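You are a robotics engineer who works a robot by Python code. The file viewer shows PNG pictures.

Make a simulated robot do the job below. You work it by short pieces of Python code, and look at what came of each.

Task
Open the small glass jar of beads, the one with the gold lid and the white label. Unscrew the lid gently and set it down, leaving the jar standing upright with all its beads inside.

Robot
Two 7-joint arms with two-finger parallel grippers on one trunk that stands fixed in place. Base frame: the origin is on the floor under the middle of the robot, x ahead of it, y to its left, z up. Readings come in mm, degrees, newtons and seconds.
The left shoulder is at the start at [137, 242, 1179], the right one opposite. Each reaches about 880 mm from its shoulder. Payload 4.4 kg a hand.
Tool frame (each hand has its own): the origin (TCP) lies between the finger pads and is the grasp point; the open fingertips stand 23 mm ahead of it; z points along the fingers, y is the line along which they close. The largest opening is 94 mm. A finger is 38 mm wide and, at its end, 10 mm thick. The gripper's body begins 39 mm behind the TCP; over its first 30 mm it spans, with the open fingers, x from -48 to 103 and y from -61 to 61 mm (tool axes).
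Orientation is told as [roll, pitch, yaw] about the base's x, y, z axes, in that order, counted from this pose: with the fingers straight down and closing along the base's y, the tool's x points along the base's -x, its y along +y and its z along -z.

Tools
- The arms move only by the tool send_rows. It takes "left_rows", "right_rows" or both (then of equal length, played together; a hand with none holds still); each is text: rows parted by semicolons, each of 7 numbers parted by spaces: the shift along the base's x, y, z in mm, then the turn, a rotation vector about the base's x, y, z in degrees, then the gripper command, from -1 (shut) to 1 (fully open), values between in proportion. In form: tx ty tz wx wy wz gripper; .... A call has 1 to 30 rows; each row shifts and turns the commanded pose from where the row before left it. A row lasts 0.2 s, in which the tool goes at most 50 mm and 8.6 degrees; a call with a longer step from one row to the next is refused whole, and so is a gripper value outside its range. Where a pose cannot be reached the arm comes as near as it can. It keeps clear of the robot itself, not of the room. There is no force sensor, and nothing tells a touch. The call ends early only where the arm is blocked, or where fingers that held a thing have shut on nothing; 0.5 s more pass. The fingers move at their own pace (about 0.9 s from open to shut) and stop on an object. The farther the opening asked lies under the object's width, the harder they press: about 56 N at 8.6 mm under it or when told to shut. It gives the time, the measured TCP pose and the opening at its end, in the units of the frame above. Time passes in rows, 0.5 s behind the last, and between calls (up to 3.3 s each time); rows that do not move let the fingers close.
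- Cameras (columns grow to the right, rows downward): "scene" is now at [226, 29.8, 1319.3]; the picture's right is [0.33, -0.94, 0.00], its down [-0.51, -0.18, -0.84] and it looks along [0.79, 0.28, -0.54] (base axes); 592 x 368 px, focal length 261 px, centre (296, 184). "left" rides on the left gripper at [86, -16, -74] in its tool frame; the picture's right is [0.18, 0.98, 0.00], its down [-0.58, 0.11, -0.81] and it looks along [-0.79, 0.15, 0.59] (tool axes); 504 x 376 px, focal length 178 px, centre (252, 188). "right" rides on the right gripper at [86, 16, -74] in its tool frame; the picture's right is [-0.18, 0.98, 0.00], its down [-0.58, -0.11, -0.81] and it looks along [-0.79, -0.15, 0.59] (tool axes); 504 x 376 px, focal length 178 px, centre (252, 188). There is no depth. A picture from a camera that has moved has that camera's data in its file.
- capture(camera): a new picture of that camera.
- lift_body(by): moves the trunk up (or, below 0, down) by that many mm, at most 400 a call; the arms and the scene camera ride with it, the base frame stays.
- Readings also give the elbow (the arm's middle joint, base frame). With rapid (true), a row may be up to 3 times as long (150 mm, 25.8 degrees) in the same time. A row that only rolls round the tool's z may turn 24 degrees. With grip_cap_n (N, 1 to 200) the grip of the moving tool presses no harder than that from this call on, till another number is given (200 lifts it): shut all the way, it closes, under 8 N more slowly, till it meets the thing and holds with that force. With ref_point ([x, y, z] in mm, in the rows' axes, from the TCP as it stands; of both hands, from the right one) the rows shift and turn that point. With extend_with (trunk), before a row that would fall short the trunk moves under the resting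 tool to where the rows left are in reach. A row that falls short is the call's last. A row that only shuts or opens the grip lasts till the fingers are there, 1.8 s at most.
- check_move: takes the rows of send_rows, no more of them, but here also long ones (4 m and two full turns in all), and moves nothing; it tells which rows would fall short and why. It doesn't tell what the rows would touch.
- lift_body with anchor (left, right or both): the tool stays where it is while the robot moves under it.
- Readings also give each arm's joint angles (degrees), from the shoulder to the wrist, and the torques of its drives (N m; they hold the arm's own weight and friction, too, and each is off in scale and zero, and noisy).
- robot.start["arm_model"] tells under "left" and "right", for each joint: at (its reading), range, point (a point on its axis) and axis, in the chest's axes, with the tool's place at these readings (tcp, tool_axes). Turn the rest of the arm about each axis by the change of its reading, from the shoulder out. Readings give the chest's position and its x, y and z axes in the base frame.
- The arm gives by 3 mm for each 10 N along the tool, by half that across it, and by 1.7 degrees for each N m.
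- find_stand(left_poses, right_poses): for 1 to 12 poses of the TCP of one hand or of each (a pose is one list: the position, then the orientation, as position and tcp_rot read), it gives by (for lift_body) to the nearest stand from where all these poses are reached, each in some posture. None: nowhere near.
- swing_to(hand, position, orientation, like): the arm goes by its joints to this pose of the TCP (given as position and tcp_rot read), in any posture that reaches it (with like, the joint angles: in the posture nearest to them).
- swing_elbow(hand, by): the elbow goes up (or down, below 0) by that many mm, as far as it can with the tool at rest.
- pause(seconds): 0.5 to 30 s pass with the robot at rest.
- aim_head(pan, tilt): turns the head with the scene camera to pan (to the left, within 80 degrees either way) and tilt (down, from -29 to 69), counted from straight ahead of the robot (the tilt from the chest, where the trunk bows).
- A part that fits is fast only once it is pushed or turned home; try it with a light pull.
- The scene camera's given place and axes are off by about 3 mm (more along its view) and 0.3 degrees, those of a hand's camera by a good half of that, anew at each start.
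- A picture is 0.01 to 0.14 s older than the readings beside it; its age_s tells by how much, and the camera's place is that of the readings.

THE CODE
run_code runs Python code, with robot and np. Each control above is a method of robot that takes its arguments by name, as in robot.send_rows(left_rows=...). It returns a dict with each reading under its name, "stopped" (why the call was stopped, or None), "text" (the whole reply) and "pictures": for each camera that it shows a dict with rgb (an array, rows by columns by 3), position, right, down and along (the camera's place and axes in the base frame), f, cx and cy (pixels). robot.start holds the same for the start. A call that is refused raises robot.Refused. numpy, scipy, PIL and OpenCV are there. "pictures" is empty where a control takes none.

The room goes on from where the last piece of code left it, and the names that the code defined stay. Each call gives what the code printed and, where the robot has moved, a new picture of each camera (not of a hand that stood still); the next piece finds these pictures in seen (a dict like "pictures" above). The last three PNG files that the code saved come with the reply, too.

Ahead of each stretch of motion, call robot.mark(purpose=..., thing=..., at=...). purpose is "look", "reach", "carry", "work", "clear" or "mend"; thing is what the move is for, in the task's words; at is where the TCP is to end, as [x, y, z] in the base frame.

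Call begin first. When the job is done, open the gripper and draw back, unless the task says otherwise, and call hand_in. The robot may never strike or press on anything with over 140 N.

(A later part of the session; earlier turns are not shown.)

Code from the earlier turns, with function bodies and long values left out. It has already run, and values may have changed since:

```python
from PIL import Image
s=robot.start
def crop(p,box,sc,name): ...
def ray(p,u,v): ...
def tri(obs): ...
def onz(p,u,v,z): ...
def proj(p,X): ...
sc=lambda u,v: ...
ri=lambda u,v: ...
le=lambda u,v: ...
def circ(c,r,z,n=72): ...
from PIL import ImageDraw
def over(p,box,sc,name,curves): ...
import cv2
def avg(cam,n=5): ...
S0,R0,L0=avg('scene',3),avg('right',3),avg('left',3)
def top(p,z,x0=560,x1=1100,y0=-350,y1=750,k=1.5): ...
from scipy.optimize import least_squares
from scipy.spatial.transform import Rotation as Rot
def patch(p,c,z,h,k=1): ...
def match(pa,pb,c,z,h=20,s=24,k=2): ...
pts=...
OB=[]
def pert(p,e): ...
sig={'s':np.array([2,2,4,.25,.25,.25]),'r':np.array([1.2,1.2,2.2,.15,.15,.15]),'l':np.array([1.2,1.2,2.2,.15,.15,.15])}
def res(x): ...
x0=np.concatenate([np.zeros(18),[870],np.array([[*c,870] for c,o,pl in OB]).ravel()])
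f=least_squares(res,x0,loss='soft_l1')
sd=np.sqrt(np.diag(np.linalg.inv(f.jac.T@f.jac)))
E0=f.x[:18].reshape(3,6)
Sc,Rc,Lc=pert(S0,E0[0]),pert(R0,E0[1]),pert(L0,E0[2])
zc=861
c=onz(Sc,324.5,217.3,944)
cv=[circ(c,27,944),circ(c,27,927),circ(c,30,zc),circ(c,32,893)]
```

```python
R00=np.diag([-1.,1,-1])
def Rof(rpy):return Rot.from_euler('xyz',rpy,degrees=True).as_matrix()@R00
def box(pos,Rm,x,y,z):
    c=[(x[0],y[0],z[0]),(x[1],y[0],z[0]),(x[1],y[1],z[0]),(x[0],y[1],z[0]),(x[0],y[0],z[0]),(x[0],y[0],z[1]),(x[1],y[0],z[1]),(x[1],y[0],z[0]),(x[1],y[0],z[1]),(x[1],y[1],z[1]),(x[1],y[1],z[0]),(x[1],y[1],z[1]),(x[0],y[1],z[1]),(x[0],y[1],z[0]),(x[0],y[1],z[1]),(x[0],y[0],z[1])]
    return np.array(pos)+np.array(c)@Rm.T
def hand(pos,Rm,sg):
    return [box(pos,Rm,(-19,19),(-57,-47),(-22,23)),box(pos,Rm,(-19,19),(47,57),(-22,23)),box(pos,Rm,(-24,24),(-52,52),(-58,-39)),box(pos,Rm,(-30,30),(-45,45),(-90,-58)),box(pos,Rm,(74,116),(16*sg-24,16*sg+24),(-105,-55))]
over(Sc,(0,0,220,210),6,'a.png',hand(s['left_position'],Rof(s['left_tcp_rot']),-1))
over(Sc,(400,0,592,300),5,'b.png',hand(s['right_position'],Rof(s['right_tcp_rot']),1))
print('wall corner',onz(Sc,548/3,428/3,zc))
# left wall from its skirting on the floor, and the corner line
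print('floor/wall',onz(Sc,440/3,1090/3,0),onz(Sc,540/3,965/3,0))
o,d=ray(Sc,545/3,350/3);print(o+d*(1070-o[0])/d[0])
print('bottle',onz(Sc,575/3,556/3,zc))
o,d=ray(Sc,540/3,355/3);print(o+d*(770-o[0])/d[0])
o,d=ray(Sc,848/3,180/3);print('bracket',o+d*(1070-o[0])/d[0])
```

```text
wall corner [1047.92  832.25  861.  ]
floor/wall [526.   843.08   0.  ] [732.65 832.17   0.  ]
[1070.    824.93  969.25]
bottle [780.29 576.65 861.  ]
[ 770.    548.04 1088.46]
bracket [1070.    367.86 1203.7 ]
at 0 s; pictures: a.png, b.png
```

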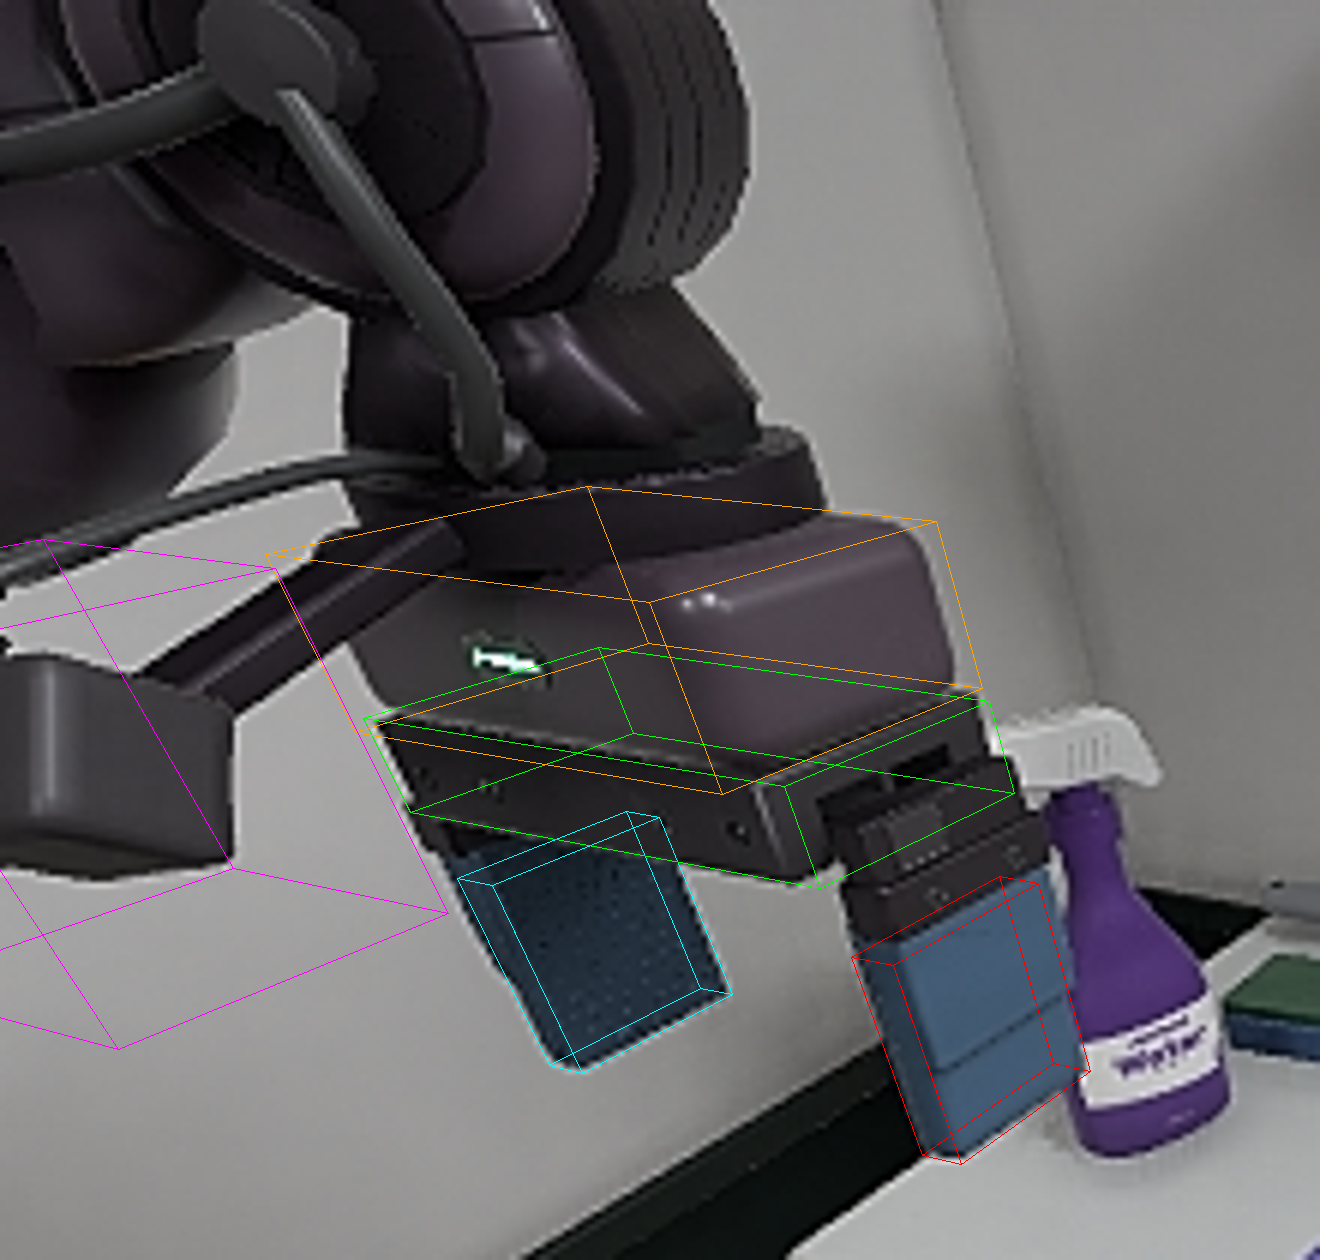

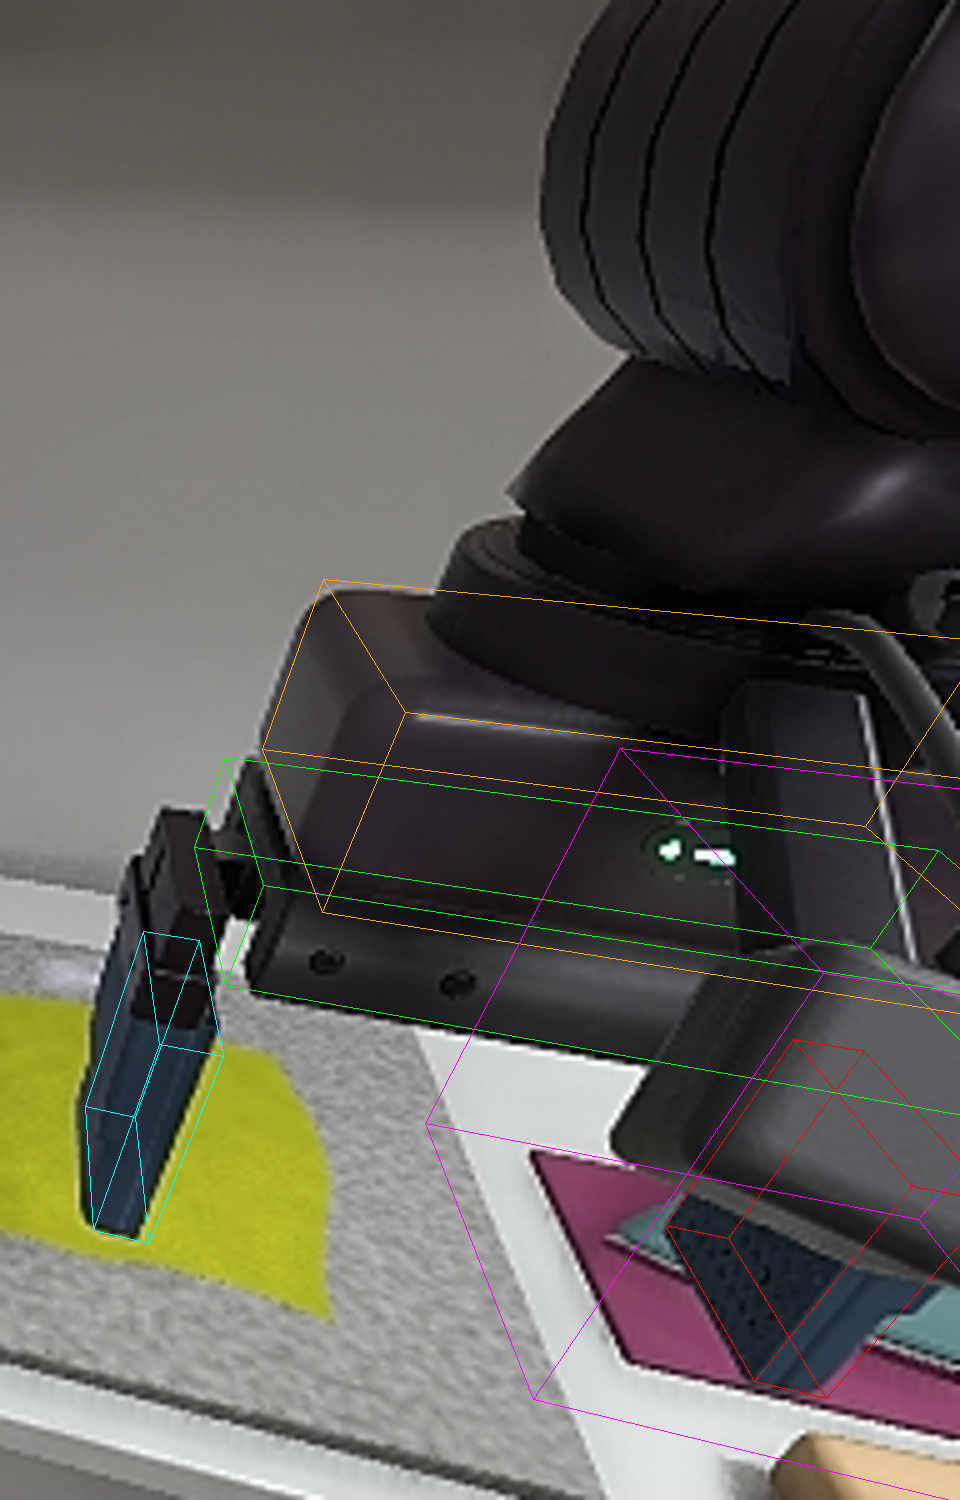

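```python
def ease(n):
    t=np.arange(n+1)/n;return 3*t**2-2*t**3
def bez(pts,t):
    pts=[np.array(p,float) for p in pts]
    while len(pts)>1:pts=[a+(b-a)*t for a,b in zip(pts,pts[1:])]
    return pts[0]
def rows(pts,rv,g,n,rfrac=1.0):
    e=ease(n);Pp=np.array([bez(pts,t) for t in e]);out=[]
    tr=np.clip(np.arange(n+1)/n/rfrac,0,1);er=3*tr**2-2*tr**3
    for i in range(n):
        gg=g if np.isscalar(g) else g[0]+(g[1]-g[0])*e[i+1]
        out.append([*(Pp[i+1]-Pp[i]),*(np.array(rv)*(er[i+1]-er[i])),gg])
    return np.array(out)
def txt(a):return '; '.join(' '.join(f'{v:.3f}' for v in r) for r in a)
def gap(mm):return mm/94*2-1
J=np.array([670.6,114.5])
pr=np.array(s['right_position']);pl=np.array(s['left_position'])
Rh=Rof([0,-85,0]);zt=Rh[:,2];print(zt,Rh[:,0])
hold=np.array([J[0]-8,J[1],898.]);pre=hold-zt*75
rv=Rot.from_matrix(Rh@Rof(s['right_tcp_rot']).T).as_rotvec(degrees=True)
RR=rows([pr,[500,-20,1050],pre-zt*50+[0,0,10],pre],rv,1,17)
print(np.linalg.norm(RR[:,:3],axis=1).max(),np.linalg.norm(RR[:,3:6],axis=1).max(),pre)
r=robot.check_move(right_rows=txt(np.vstack([RR,[[*(zt*75),0,0,0,1]]])));print(r['text'])
for yaw in (0,-30,-60,-90,-120):
    LL=[[*(np.array([*J,1010])-pl),0,0,yaw,1],[0,0,-57,0,0,0,1]]+[[0,0,0,0,0,20,1]]*19
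    r=robot.check_move(left_rows=txt(LL));print(yaw,r['text'])
```

```text
[ 1.    0.   -0.09] [-0.09  0.   -1.  ]
36.94097807683188 7.491350183231537 [587.89 114.5  904.54]
every row is in reach
0 left hand would fall short: row 18, 19, 20, 21 (row 18: joint 3, 7 at its end (1 is at the shoulder); short by 1.0 mm and 3.0 degrees; another posture of the arm reaches the last pose; with extend_with the robot looks for a place from which the rows are in reach)
-30 left hand would fall short: row 20, 21 (row 20: joint 3, 7 at its end (1 is at the shoulder); short by 1.0 mm and 14.0 degrees; another posture of the arm reaches the last pose; with extend_with the robot looks for a place from which the rows are in reach)
-60 left hand would fall short: row 1, 2, 21 (row 1: joint 7 at its end (1 is at the shoulder); short by 27.0 mm and 5.0 degrees; another posture of the arm reaches the last pose; with extend_with the robot looks for a place from which the rows are in reach)
-90 left hand would fall short: row 1, 2, 3, 4 (row 1: joint 7 at its end (1 is at the shoulder); short by 121.0 mm and 32.0 degrees; another posture of the arm reaches the last pose; with extend_with the robot looks for a place from which the rows are in reach)
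-120 left hand would fall short: row 1, 2, 3, 4, 5 (row 1: joint 7 at its end (1 is at the shoulder); short by 175.0 mm and 60.0 degrees; another posture of the arm reaches the last pose; with extend_with the robot looks for a place from which the rows are in reach)
at 0 s; pictures: scene
```

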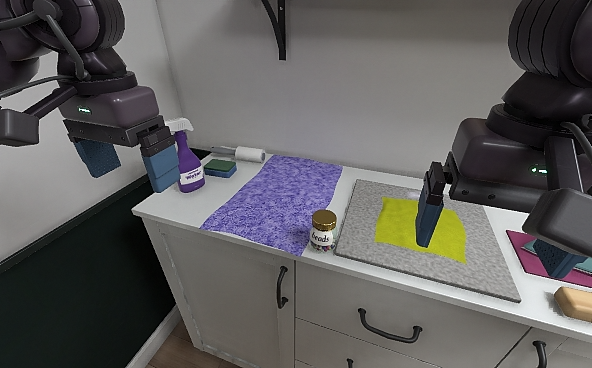

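```python
AM=s['arm_model']
def fk(side,q,rd=s):
    m=AM[side];Rm=np.eye(3);t=np.zeros(3);pts=[]
    for a0,pt,ax,qi in zip(m['at'],m['point'],m['axis'],q):
        pt=np.array(pt);ax=np.array(ax);ax=ax/np.linalg.norm(ax)
        pts.append(Rm@pt+t)
        Ri=Rot.from_rotvec(ax*np.radians(qi-a0)).as_matrix()
        t=t+Rm@(pt-Ri@pt);Rm=Rm@Ri
    C=np.array(rd['chest axes']).T;c=np.array(rd['chest position'])
    return c+C@(Rm@np.array(m['tcp'])+t),C@Rm@np.array(m['tool_axes']).T,[c+C@p for p in pts]
def ik(side,q,p,Rt):
    q=np.array(q,float)
    def err(q):
        a,b,_=fk(side,q);return np.r_[p-a,Rot.from_matrix(Rt@b.T).as_rotvec()*300]
    for i in range(8):
        e=err(q);Jm=np.stack([(e-err(q+np.eye(7)[k]*.01))/.01 for k in range(7)],1);q+=np.linalg.pinv(Jm)@e
    return q
def sim(side,A,rd=s):
    q=rd[side+'_joint angles'];p=np.array(rd[side+'_position']);Rm=Rof(rd[side+'_tcp_rot'])
    for i,r in enumerate(A):
        p=p+r[:3];Rm=Rot.from_rotvec(r[3:6],degrees=True).as_matrix()@Rm;q=ik(side,q,p,Rm)
        if i%4==0 or i==len(A)-1:print(i,p.round(),q.round(),'elbow',fk(side,q)[2][3].round(),'wrist',fk(side,q)[2][5].round())
sim('right',RR)
LL=rows([pl,[620,160,1130],[*J,1015]],[0,0,-20],(1,gap(78)),17)
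sim('left',LL)
print(robot.check_move(left_rows=txt(LL),right_rows=txt(RR))['text'])
```

```text
0 [ 453.  -81. 1155.] [ 97.  54. -51. 129. -74. 104. -81.] elbow [ 474. -414. 1224.] wrist [ 451.  -80. 1317.]
4 [ 481.  -36. 1089.] [  96.   46.  -61.  131. -101.  102.  -77.] elbow [ 494. -374. 1196.] wrist [ 432.  -36. 1243.]
8 [525.  50. 984.] [  95.   30.  -84.  123. -144.  102.  -69.] elbow [ 514. -277. 1143.] wrist [ 408.   50. 1096.]
12 [568. 107. 917.] [  95.   16. -100.  104. -173.  103.  -61.] elbow [ 507. -195. 1107.] wrist [413. 107. 964.]
16 [588. 114. 905.] [  95.   12. -106.   96. -182.  105.  -58.] elbow [ 502. -173. 1097.] wrist [426. 114. 919.]
0 [ 438.  320. 1162.] [  61.   98.  -21.  134.  -67.   99. -121.] elbow [ 237.  595. 1257.] wrist [ 438.  320. 1324.]
4 [ 506.  260. 1145.] [  73.   77.  -32.  126.  -77.  109. -117.] elbow [ 354.  549. 1190.] wrist [ 506.  260. 1307.]
8 [ 596.  180. 1103.] [  80.   58.  -43.  110.  -90.  109. -124.] elbow [ 438.  468. 1150.] wrist [ 596.  180. 1265.]
12 [ 654.  130. 1046.] [  82.   48.  -49.   97.  -99.  105. -135.] elbow [ 470.  412. 1124.] wrist [ 653.  130. 1208.]
16 [ 671.  114. 1015.] [  81.   45.  -52.   93. -102.  102. -140.] elbow [ 476.  394. 1111.] wrist [ 670.  115. 1177.]
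every row is in reach
at 0 s; pictures: scene
```

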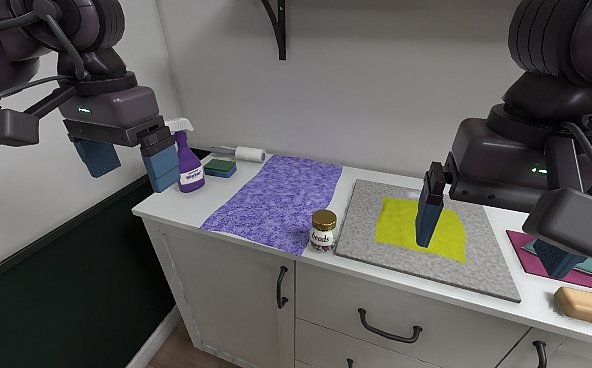

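```python
Rh=Rof([0,-85,20]);zt=Rh[:,2]
hold=np.array([*J,897.3])-zt*8;pre=hold-zt*72
rv=Rot.from_matrix(Rh@Rof(s['right_tcp_rot']).T).as_rotvec(degrees=True)
RR=rows([pr,[490,-30,1050],pre-zt*50+[0,0,10],pre],rv,1,17)
Rl=Rof([0,0,-30]);rvl=Rot.from_matrix(Rl@Rof(s['left_tcp_rot']).T).as_rotvec(degrees=True)
prel=np.array([*J,1010.])
LL=rows([pl,[650,130,1130],prel],rvl,(1,gap(78)),17)
ck=robot.check_move(left_rows=txt(LL),right_rows=txt(RR))['text'];print(ck,pre)
if 'every row' in ck:
    robot.mark(purpose='reach',thing='small glass jar of beads',at=[float(v) for v in pre])
    r=robot.send_rows(left_rows=txt(LL),right_rows=txt(RR));print(r['text'])
```

```text
right hand would fall short: row 13, 14, 15, 16 (row 13: the arm would meet the robot's body; short by 10.0 mm and 3.0 degrees; another posture of the arm reaches the last pose; with extend_with the robot looks for a place from which the rows are in reach) [595.71  87.24 904.27]
at 0 s; pictures: scene
```

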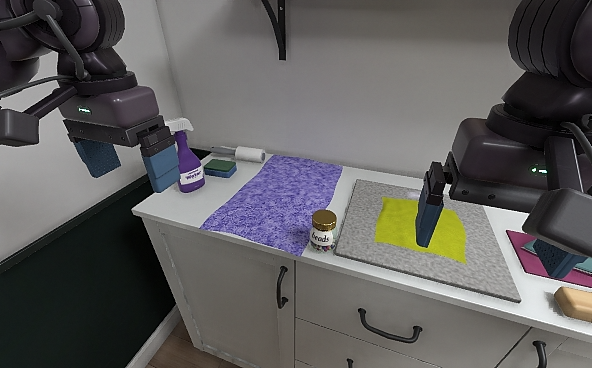

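```python
def mkR(yaw,th=5,c1=(500,-20,1050),n=17,back=50,rf=1.0):
    Rh=Rof([0,-90+th,yaw]);zt=Rh[:,2]
    hold=np.array([*J,897.3])-zt*8;pre=hold-zt*72
    rv=Rot.from_matrix(Rh@Rof(s['right_tcp_rot']).T).as_rotvec(degrees=True)
    return rows([pr,c1,pre-zt*back+[0,0,10],pre],rv,1,n,rf),Rh,hold,pre
for yaw in (0,10,20,30):
  for c1,back in (((500,-20,1050),50),((530,-40,1050),25)):
    A,Rh,hold,pre=mkR(yaw,5,c1,17,back)
    B=rows([pre,hold],[0,0,0],1,5)
    print(yaw,c1,robot.check_move(right_rows=txt(np.vstack([A,B])),left_rows=txt(np.vstack([LL,[[0,0,-10,0,0,0,.6]]*5])))['text'])
sim('right',mkR(20)[0])
```

```text
0 (500, -20, 1050) every row is in reach
0 (530, -40, 1050) every row is in reach
10 (500, -20, 1050) right hand would fall short: row 19, 20, 21, 22 (row 19: the arm would meet the robot's body; short by 17.0 mm and 0.0 degrees; another posture of the arm reaches the last pose; with extend_with the robot looks for a place from which the rows are in reach)
10 (530, -40, 1050) right hand would fall short: row 19, 20, 21, 22 (row 19: the arm would meet the robot's body; short by 17.0 mm and 0.0 degrees; another posture of the arm reaches the last pose; with extend_with the robot looks for a place from which the rows are in reach)
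20 (500, -20, 1050) right hand would fall short: row 13, 14, 15, 16, 20 (row 13: the arm would meet the robot's body; short by 9.0 mm and 3.0 degrees; another posture of the arm reaches the last pose; with extend_with the robot looks for a place from which the rows are in reach)
20 (530, -40, 1050) right hand would fall short: row 13, 14, 15, 19, 20 (row 13: the arm would meet the robot's body; short by 9.0 mm and 4.0 degrees; another posture of the arm reaches the last pose; with extend_with the robot looks for a place from which the rows are in reach)
30 (500, -20, 1050) right hand would fall short: row 11, 12, 13, 14, 15, 16 (row 11: joint 5 at its end (1 is at the shoulder); short by 15.0 mm and 4.0 degrees; another posture of the arm reaches the last pose; with extend_with the robot looks for a place from which the rows are in reach)
30 (530, -40, 1050) right hand would fall short: row 11, 12, 13, 14, 15 (row 11: joint 5 at its end (1 is at the shoulder); short by 16.0 mm and 5.0 degrees; another posture of the arm reaches the last pose; with extend_with the robot looks for a place from which the rows are in reach)
0 [ 453.  -81. 1155.] [ 97.  54. -51. 129. -74. 104. -81.] elbow [ 473. -414. 1224.] wrist [ 451.  -81. 1317.]
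4 [ 482.  -41. 1089.] [  94.   48.  -59.  132. -102.   99.  -82.] elbow [ 487. -389. 1188.] wrist [ 434.  -51. 1243.]
8 [531.  28. 984.] [  88.   38.  -79.  128. -151.   91.  -80.] elbow [ 498. -338. 1118.] wrist [ 417.   -2. 1095.]
12 [576.  76. 917.] [  84.   29.  -93.  113. -190.   84.  -74.] elbow [ 493. -298. 1065.] wrist [428.  28. 964.]
16 [596.  87. 904.] [  83.   27.  -97.  106. -205.   82.  -70.] elbow [ 490. -285. 1052.] wrist [444.  32. 918.]
at 0 s; pictures: scene
```

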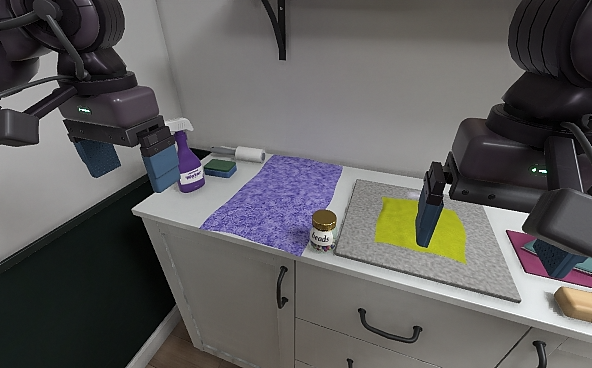

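```python
def ikz(side,q0,p,Rt,ez):
    def e(q):
        a,b,pts=fk(side,q);return np.r_[p-a,Rot.from_matrix(Rt@b.T).as_rotvec()*300,(pts[3][2]-ez)]
    f=least_squares(e,q0);return f.x,f.cost
for yaw in (0,20):
    A,Rh,hold,pre=mkR(yaw)
    for nm,pp in (('pre',pre),('hold',hold)):
        q=np.array([90,20,-100,100,-180,90,-60.])
        for ez in (1200,1150,1100,1050,1000,950,920):
            q,c=ikz('right',q,pp,Rh,ez);print(yaw,nm,q.round(),fk('right',q)[2][3].round(),round(c,2))
```

```text
0 pre [ 115.    2. -126.   95. -157.  100.  -32.] [ 485.  -81. 1200.] 0.0
0 pre [ 104.    9. -116.   96. -170.  104.  -45.] [ 502. -134. 1150.] 0.0
0 pre [  95.   12. -106.   96. -182.  105.  -57.] [ 502. -172. 1100.] 0.0
0 pre [  86.   14.  -97.   96. -193.  103.  -68.] [ 490. -201. 1050.] 0.0
0 pre [  77.   15.  -88.   96. -203.  100.  -78.] [ 468. -221. 1000.] 0.0
0 pre [  67.   14.  -79.   96. -213.   95.  -88.] [ 436. -231.  950.] 0.0
0 pre [  61.   12.  -73.   96. -219.   91.  -93.] [ 410. -232.  920.] 0.0
0 hold [ 115.    2. -131.   84. -156.   88.  -32.] [ 484.  -79. 1200.] 0.0
0 hold [ 104.    9. -117.   85. -171.   92.  -46.] [ 503. -138. 1150.] 0.0
0 hold [  95.   13. -106.   85. -183.   93.  -58.] [ 503. -177. 1100.] 0.0
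0 hold [  86.   15.  -95.   85. -193.   91.  -68.] [ 491. -204. 1050.] 0.0
0 hold [  76.   15.  -84.   85. -203.   88.  -78.] [ 468. -220. 1000.] 0.0
0 hold [  67.   13.  -72.   85. -213.   83.  -88.] [ 435. -224.  950.] 0.0
0 hold [  61.   10.  -65.   85. -219.   79.  -93.] [ 409. -220.  920.] 0.0
20 pre [ 111.   14. -127.  105. -183.   91.  -36.] [ 511. -159. 1200.] 0.0
20 pre [ 101.   21. -117.  105. -192.   89.  -49.] [ 516. -216. 1150.] 0.0
20 pre [  92.   25. -107.  106. -199.   86.  -61.] [ 508. -257. 1100.] 0.0
20 pre [  82.   27.  -97.  106. -205.   82.  -71.] [ 489. -286. 1050.] 0.0
20 pre [  73.   27.  -87.  106. -210.   77.  -80.] [ 463. -305. 1000.] 0.0
20 pre [  63.   26.  -77.  106. -214.   71.  -90.] [ 427. -313.  950.] 0.0
20 pre [  57.   24.  -70.  105. -217.   67.  -96.] [ 401. -312.  920.] 0.0
20 hold [ 112.   11. -130.   91. -181.   79.  -33.] [ 506. -137. 1200.] 0.0
20 hold [ 102.   18. -117.   92. -190.   78.  -47.] [ 515. -196. 1150.] 0.0
20 hold [  92.   22. -105.   92. -198.   75.  -59.] [ 508. -235. 1100.] 0.0
20 hold [  83.   23.  -94.   92. -204.   71.  -69.] [ 492. -261. 1050.] 0.0
20 hold [  74.   23.  -83.   92. -209.   67.  -79.] [ 467. -276. 1000.] 0.0
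20 hold [  65.   21.  -71.   92. -214.   61.  -89.] [ 433. -279.  950.] 0.0
20 hold [  59.   18.  -64.   92. -216.   57.  -96.] [ 408. -275.  920.] 0.0
at 0 s; pictures: none, as the robot has not moved
```

```python
A,Rh,hold,pre=mkR(20);zt=Rh[:,2]
pre2=hold-zt*105+[0,0,12]
qg,c=ikz('right',[78,27,-92,106,-28,-80,105],pre2,Rh,1020);print(pre2,qg,c)
q0=np.array(s['right_joint angles'])
for t in np.linspace(0,1,11):
    p,Rm,pts=fk('right',q0+(qg-q0)*t)
    tips=[p+Rm@np.array([x,y,23]) for x in(-19,19) for y in (-57,57)]
    u=(pre2-pr)/np.linalg.norm(pre2-pr)
    print(round(t,1),p.round(),'z',Rm[:,2],'cam',(p+Rm@[100,16,-75]).round(),'tipx',max(a[0] for a in tips).round(),'off',np.linalg.norm(np.cross(p-pr,u)).round(),'elb',pts[3].round())
```

```text
[564.82  76.   919.15] [ 75.99  28.87 -90.91 112.67 -28.37 -83.81 101.27] 2.767377272172115e-26
0.0 [ 452.  -82. 1158.] z [-0. -0. -1.] cam [ 352.  -66. 1233.] tipx 471.0 off 0.0 elb [ 473. -416. 1225.]
0.1 [ 432.  -26. 1132.] z [-0.21  0.26 -0.94] cam [ 362.   -2. 1234.] tipx 464.0 off 50.0 elb [ 480. -405. 1205.]
0.2 [ 416.   27. 1121.] z [-0.38  0.5  -0.78] cam [ 393.   50. 1243.] tipx 458.0 off 98.0 elb [ 485. -395. 1185.]
0.3 [ 411.   74. 1119.] z [-0.45  0.7  -0.55] cam [ 444.   84. 1240.] tipx 453.0 off 136.0 elb [ 489. -384. 1165.]
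0.4 [ 420.  112. 1119.] z [-0.41  0.86 -0.3 ] cam [ 503.   97. 1213.] tipx 465.0 off 162.0 elb [ 491. -373. 1144.]
0.5 [ 444.  140. 1114.] z [-0.25  0.97 -0.09] cam [ 553.   94. 1157.] tipx 483.0 off 174.0 elb [ 492. -363. 1123.]
0.6 [ 477.  156. 1097.] z [-0.    1.    0.06] cam [ 578.   82. 1082.] tipx 499.0 off 170.0 elb [ 491. -352. 1102.]
0.7 [ 513.  157. 1065.] z [0.29 0.95 0.11] cam [ 574.   68. 1001.] tipx 557.0 off 150.0 elb [ 488. -342. 1081.]
0.8 [ 544.  143. 1022.] z [0.56 0.82 0.09] cam [548.  59. 928.] tipx 602.0 off 113.0 elb [ 484. -331. 1060.]
0.9 [563. 115. 971.] z [0.79 0.61 0.01] cam [513.  58. 870.] tipx 618.0 off 62.0 elb [ 479. -321. 1040.]
1.0 [565.  76. 919.] z [ 0.94  0.34 -0.09] cam [481.  62. 826.] tipx 607.0 off 0.0 elb [ 472. -310. 1020.]
at 0 s; pictures: none, as the robot has not moved
```

```python
pre2=hold-zt*100+[0,0,5]
qg,c=ikz('right',qg,pre2,Rh,1020)
robot.mark(purpose='reach',thing='small glass jar of beads',at=[float(v) for v in pre2])
r=robot.swing_to(hand='right',position=[float(v) for v in pre2],orientation=[0,-85,20],like=[float(v) for v in qg]);print(r['text'])
```

```text
time: 5.7
left_position: [434.5, 323.0, 1162.0]
left_tcp_rot: [0.0, -0.1, 0.0]
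left_finger_gap: 94.1
left_joint angles: [60.1, 99.6, -20.8, 133.9, -66.2, 98.0, -122.2]
left_joint torques: [12.01, 11.42, 8.12, -2.8, 0.11, -0.05, -0.06]
left_elbow: [228.9, 596.6, 1263.2]
right_position: [570.1, 77.9, 911.6]
right_tcp_rot: [0.2, -85.0, 19.7]
right_finger_gap: 94.0
right_joint angles: [71.5, 28.4, -86.9, 110.8, -30.8, -80.3, 98.0]
right_joint torques: [22.47, 0.8, 8.7, 7.64, -0.7, -0.07, -0.35]
right_elbow: [458.2, -313.0, 993.5]
trunk travel left (down, up): [-186.0, 202.0]
chest position: [97.0, -0.4, 1178.8]
chest axes: [[0.9672, 0.0, -0.254], [0.0, 1.0, 0.0], [0.254, 0.0, 0.9672]]
head pan, tilt: [19.6, 32.6]
at 6 s; pictures: scene, right
```

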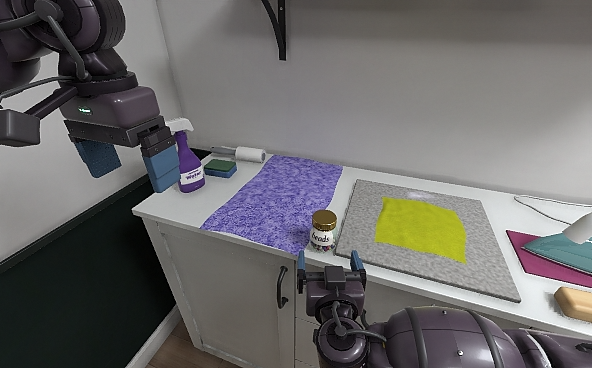

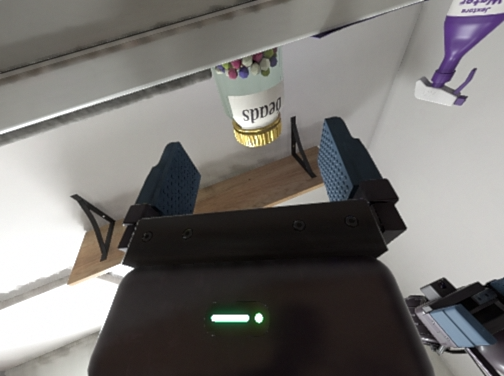

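```python
rd1=r
R1=avg('right',3);S1=avg('scene',3)
R1c=pert(R1,E0[1]);S1c=pert(S1,E0[0])
c=J
cv=[circ(c,27,944),circ(c,27,927),circ(c,32.5,875),circ(c,32.5,893),circ(c,32.5,910),np.array([[619,-50,861],[619,300,861]])]
over(R1c,(190,30,320,160),8,'a.png',cv)
over(S1c,(270,195,390,345),7,'b.png',hand(r['right_position'],Rof(r['right_tcp_rot']),1)[:4])
crop(R1,(190,30,320,160),8,'c.png')
print(R1['position'],R1c['position'])
```

```text
[488.1  65.6 832.2] [486.21  65.7  830.33]
at 6 s; pictures: a.png, b.png, c.png
```

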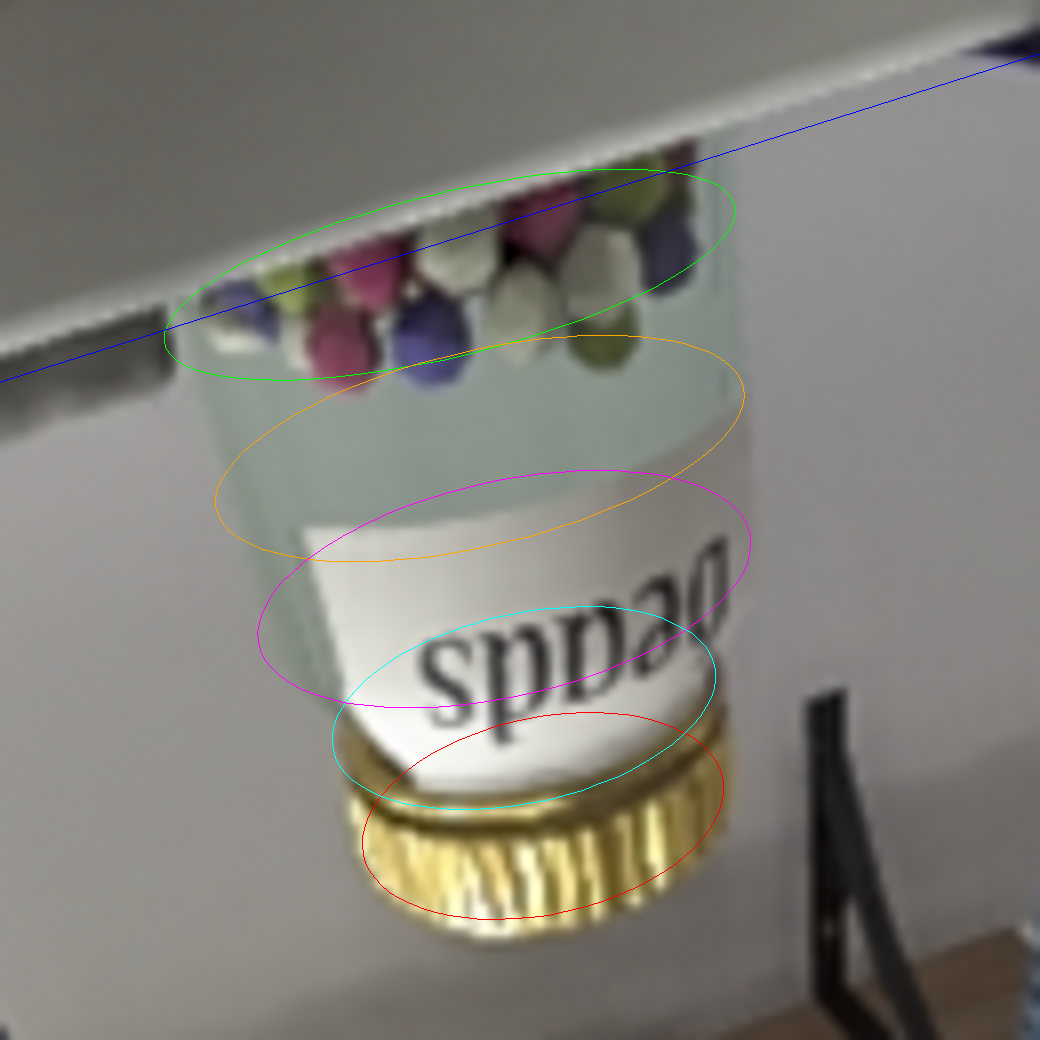

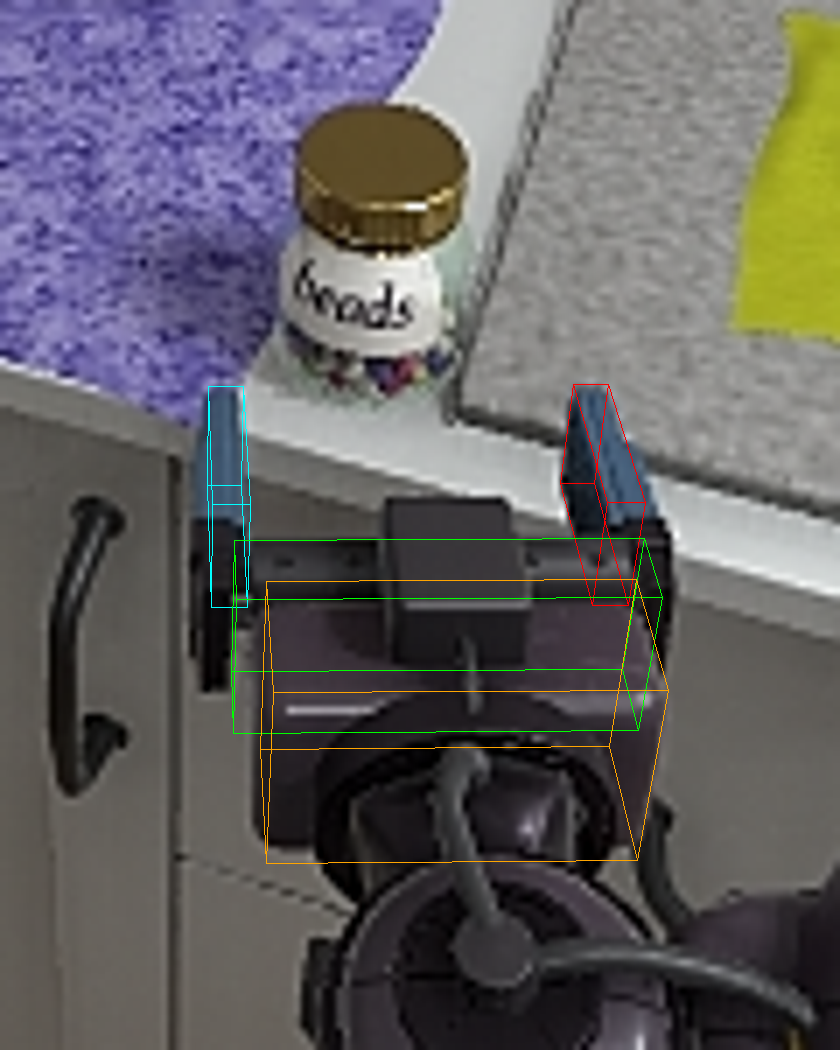

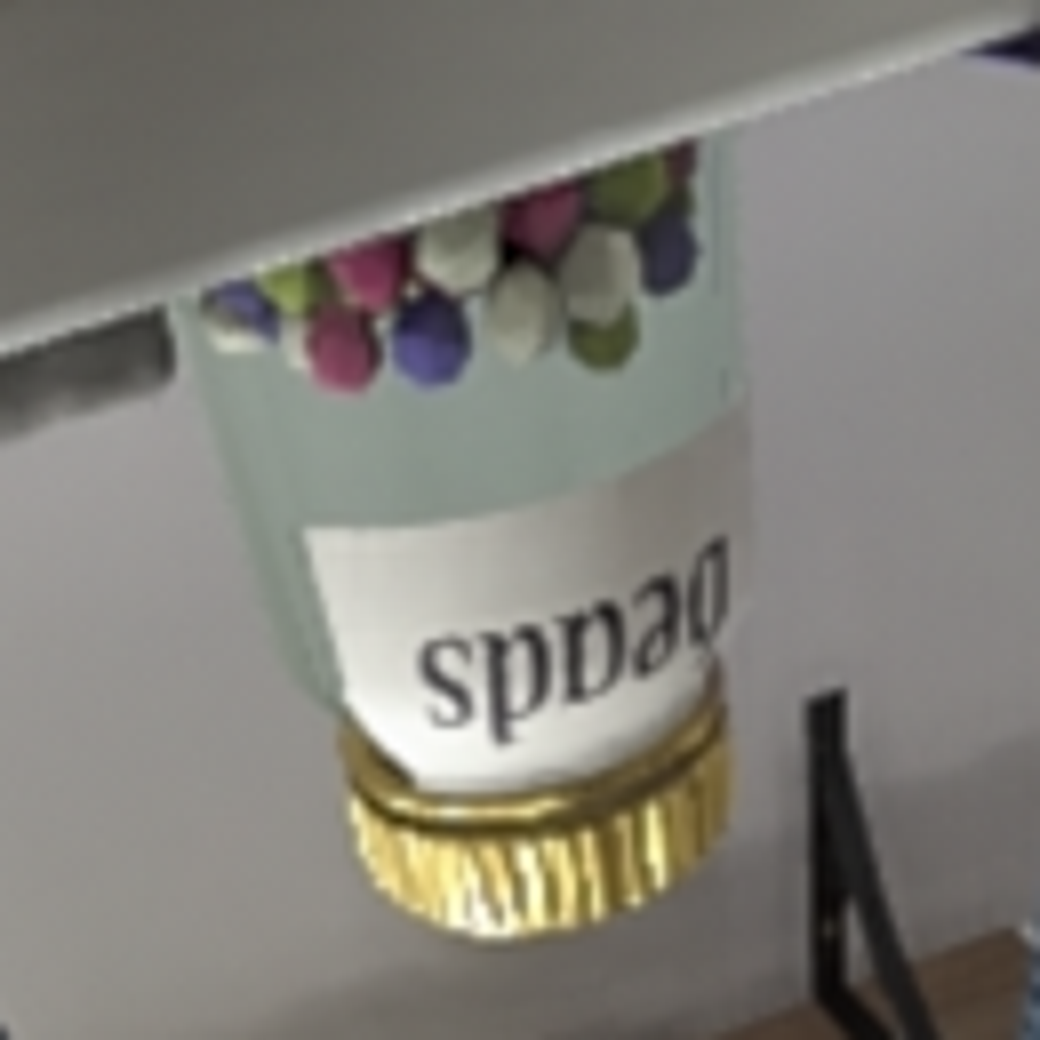

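```python
def px(o,k,l):return np.array(o)+np.array(l,float)/k
r_top=px((190,30),8,[(400,903),(450,932),(500,941),(560,935),(620,915),(680,878),(715,842)])
r_lidside=px((190,30),8,[(337,760),(350,830),(730,720),(735,790)])
r_body=px((190,30),8,[(172,310),(235,540),(275,650),(737,150),(748,400),(753,560)])
r_edge=px((190,30),8,[(0,356),(400,235),(700,138),(960,52)])
s_top=px((290,195),12,[(410,173),(302,205),(515,205),(563,280),(268,265)])
s_bot=px((290,195),12,[(420,438),(320,415),(520,402)])
s_edge=px((290,195),12,[(400,803),(200,753)])
def dcirc(p,uv,c,rr,z):
    q=proj(p,circ(c,rr,z,721));o=[]
    for w in uv:
        i=np.argmin(np.linalg.norm(q[:-1]-w,axis=1));t=q[i+1]-q[i];t/=np.linalg.norm(t);o.append(t[0]*(w-q[i])[1]-t[1]*(w-q[i])[0])
    return np.array(o)
def dcyl(p,uv,c,rr):
    o_=[]
    for w in uv:
        o,d=ray(p,*w);d=d[:2]/np.linalg.norm(d[:2]);v=c-o[:2];o_.append(abs(d[0]*v[1]-d[1]*v[0])-rr)
    return np.array(o_)
def dline(p,uv,x,z):
    o_=[]
    for w in uv:
        o,d=ray(p,*w);d=d[[0,2]]/np.linalg.norm(d[[0,2]]);v=np.array([x,z])-o[[0,2]];o_.append(d[0]*v[1]-d[1]*v[0])
    return np.array(o_)
N0=len(f.x)
def res2(x):
    cx,cy,zt_,zb,rl,rb,xe=x[N0:N0+7];c=np.array([cx,cy]);a=pert(S0,x[:6]);b=pert(R1,x[6:12]);zc=x[18]-1.5
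    return np.concatenate([res(x[:N0]),dcirc(b,r_top,c,rl-.5,zt_-.5)/.5,dcyl(b,r_lidside,c,rl)/.5,dcyl(b,r_body,c,rb)/.5,dline(b,r_edge,xe,zc-.5)/1,dline(a,s_edge,xe,zc)/1.5,dcirc(a,s_top,c,rl-.5,zt_-.5)/.4,dcirc(a,s_bot,c,rl,zb)/.4])
f2=least_squares(res2,np.r_[f.x,670,114,944,927,27,32,619],loss='soft_l1');sd=np.sqrt(np.diag(np.linalg.inv(f2.jac.T@f2.jac)))
print(f2.cost,f2.x[:18].reshape(3,6),f2.x[18],sd[18],f2.x[N0:],sd[N0:]);E1=f2.x[:18].reshape(3,6)
b=pert(R1,E1[1]);a=pert(S0,E1[0])
print('mat top corner',tri([(b,190+172/8,30+382/8),(a,290+548/12,195+688/12)]))
```

```text
14.395618656718478 [[ 3.12  0.27 -0.79 -0.05  0.18 -0.07]
 [ 0.1   0.08 -2.18 -0.02  0.29 -0.12]
 [ 0.41 -0.15  1.62  0.01 -0.01  0.11]] 861.6876397217845 1.3425843883806554 [668.77 114.8  946.47 928.75  27.46  31.55 618.82] [0.88 1.14 1.31 1.8  0.33 0.37 1.6 ]
mat top corner (array([645.5,  78.7, 871.6]), [0.5, 0.5])
at 6 s; pictures: none, as the robot has not moved
```

```python
J=np.array([668.8,114.8])
pr=np.array(rd1['right_position']);pl=np.array(rd1['left_position'])
def plan(d,zh,th,yaw=20,zl=954.5):
    Rh=Rof([0,-90+th,yaw]);zt=Rh[:,2];hold=np.array([*J,zh])-zt*d
    rv=Rot.from_matrix(Rh@Rof(rd1['right_tcp_rot']).T).as_rotvec(degrees=True)
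    A=[[*(hold-pr),*rv,1],[0,0,0,0,0,0,gap(63)],[0,0,0,0,0,0,gap(63)]]+[[0,0,0,0,0,0,gap(63)]]*21
    B=[[*(np.array([*J,1005])-pl),0,0,-30,gap(74)],[0,0,zl-1005,0,0,0,gap(74)],[0,0,0,0,0,0,gap(55)]]+[[0,0,0,0,0,15,gap(55)]]*21
    print(d,zh,th,robot.check_move(right_rows=txt(A),left_rows=txt(B))['text'])
plan(13,896,0);plan(11,896,0);plan(15,896,0);plan(8,896,0)
```

```text
13 896 0 every row is in reach
11 896 0 every row is in reach
15 896 0 every row is in reach
8 896 0 every row is in reach
at 6 s; pictures: scene
```

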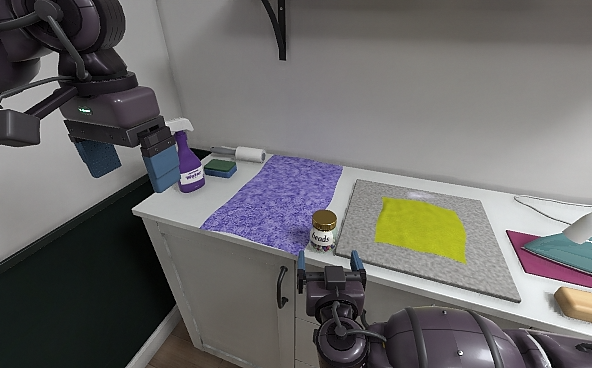

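```python
Rh=Rof([0,-89,20]);zt=Rh[:,2];hold=np.array([*J,896.5])-zt*13
rv=Rot.from_matrix(Rh@Rof([0,-85,20]).T).as_rotvec(degrees=True)
RR=rows([pr,hold-zt*45+[0,0,1],hold],rv,(1,gap(80)),16)
Rl=Rof([0,0,-30]);rvl=Rot.from_matrix(Rl@Rof(rd1['left_tcp_rot']).T).as_rotvec(degrees=True)
prel=np.array([*J,1000.])
LL=rows([pl,[655,125,1120],prel],rvl,(1,gap(74)),16)
ck=robot.check_move(left_rows=txt(LL),right_rows=txt(RR))['text'];print(ck,hold)
if 'every row' in ck:
    robot.mark(purpose='reach',thing='small glass jar of beads',at=[float(v) for v in hold])
    r=robot.send_rows(left_rows=txt(LL),right_rows=txt(RR));print(r['text']);rd2=r
```

```text
every row is in reach [656.59 110.35 896.73]
time: 9.5
left_position: [668.7, 115.1, 999.5]
left_tcp_rot: [0.2, 0.3, -30.0]
left_finger_gap: 73.1
left_joint angles: [86.2, 48.2, -62.3, 92.9, -96.9, 94.2, -148.4]
left_joint torques: [28.33, 7.65, 10.65, 1.89, 0.09, 0.03, -0.02]
left_elbow: [474.8, 400.4, 1143.1]
right_position: [654.4, 109.3, 897.2]
right_tcp_rot: [0.6, -89.0, 19.2]
right_finger_gap: 78.9
right_joint angles: [74.2, 23.0, -84.9, 92.0, -33.7, -69.0, 104.7]
right_joint torques: [24.25, 1.47, 8.96, 6.48, -0.78, -0.19, -0.4]
right_elbow: [465.0, -277.4, 1004.3]
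left joints allow a turn about the tool's z of: [20.0, -320.0]
right joints allow a turn about the tool's z of: [110.0, -180.0]
trunk travel left (down, up): [-186.0, 202.0]
chest position: [97.4, -0.5, 1178.2]
chest axes: [[0.9667, 0.0, -0.2558], [0.0, 1.0, 0.0001], [0.2558, -0.0001, 0.9667]]
head pan, tilt: [19.6, 32.6]
at 10 s; pictures: scene, right, left
```

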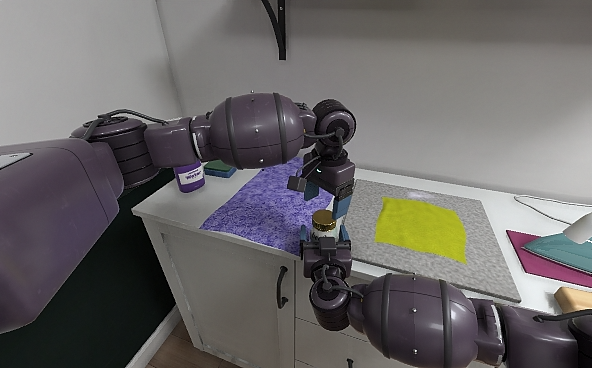

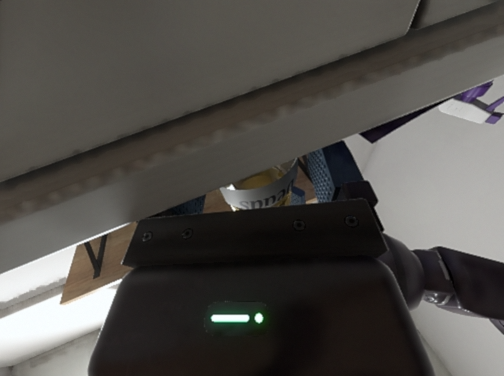

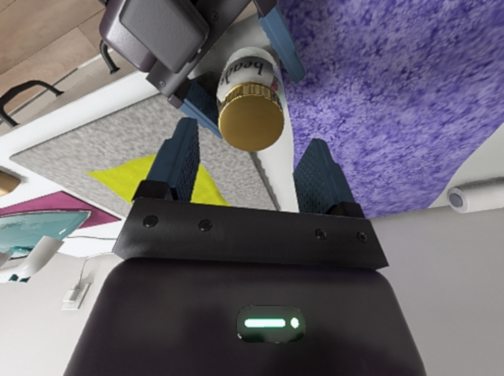

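```python
L2=avg('left',3);S2=avg('scene',3)
L2c=pert(L2,E1[2]);S2c=pert(S2,E1[0])
def fing(rd,side):
    pos=rd[side+'_position'];Rm=Rof(rd[side+'_tcp_rot']);h=rd[side+'_finger_gap']/2
    return [box(pos,Rm,(-19,19),(-h-10,-h),(-22,23)),box(pos,Rm,(-19,19),(h,h+10),(-22,23)),box(pos,Rm,(-48,-24),(-15,15),(-65,-39))]
now=robot.capture(camera='left');print(now['text'])
cv=[circ(J,27.5,946.5),circ(J,27.5,929),circ(J,31.5,896)]+fing(rd2,'right')+fing(rd2,'left')[:2]
over(L2c,(130,0,370,200),5,'a.png',cv)
over(S2c,(280,170,380,290),9,'b.png',cv)
crop(L2,(200,60,300,160),10,'c.png')
```

```text
taken
at 10 s; pictures: a.png, b.png, c.png
```

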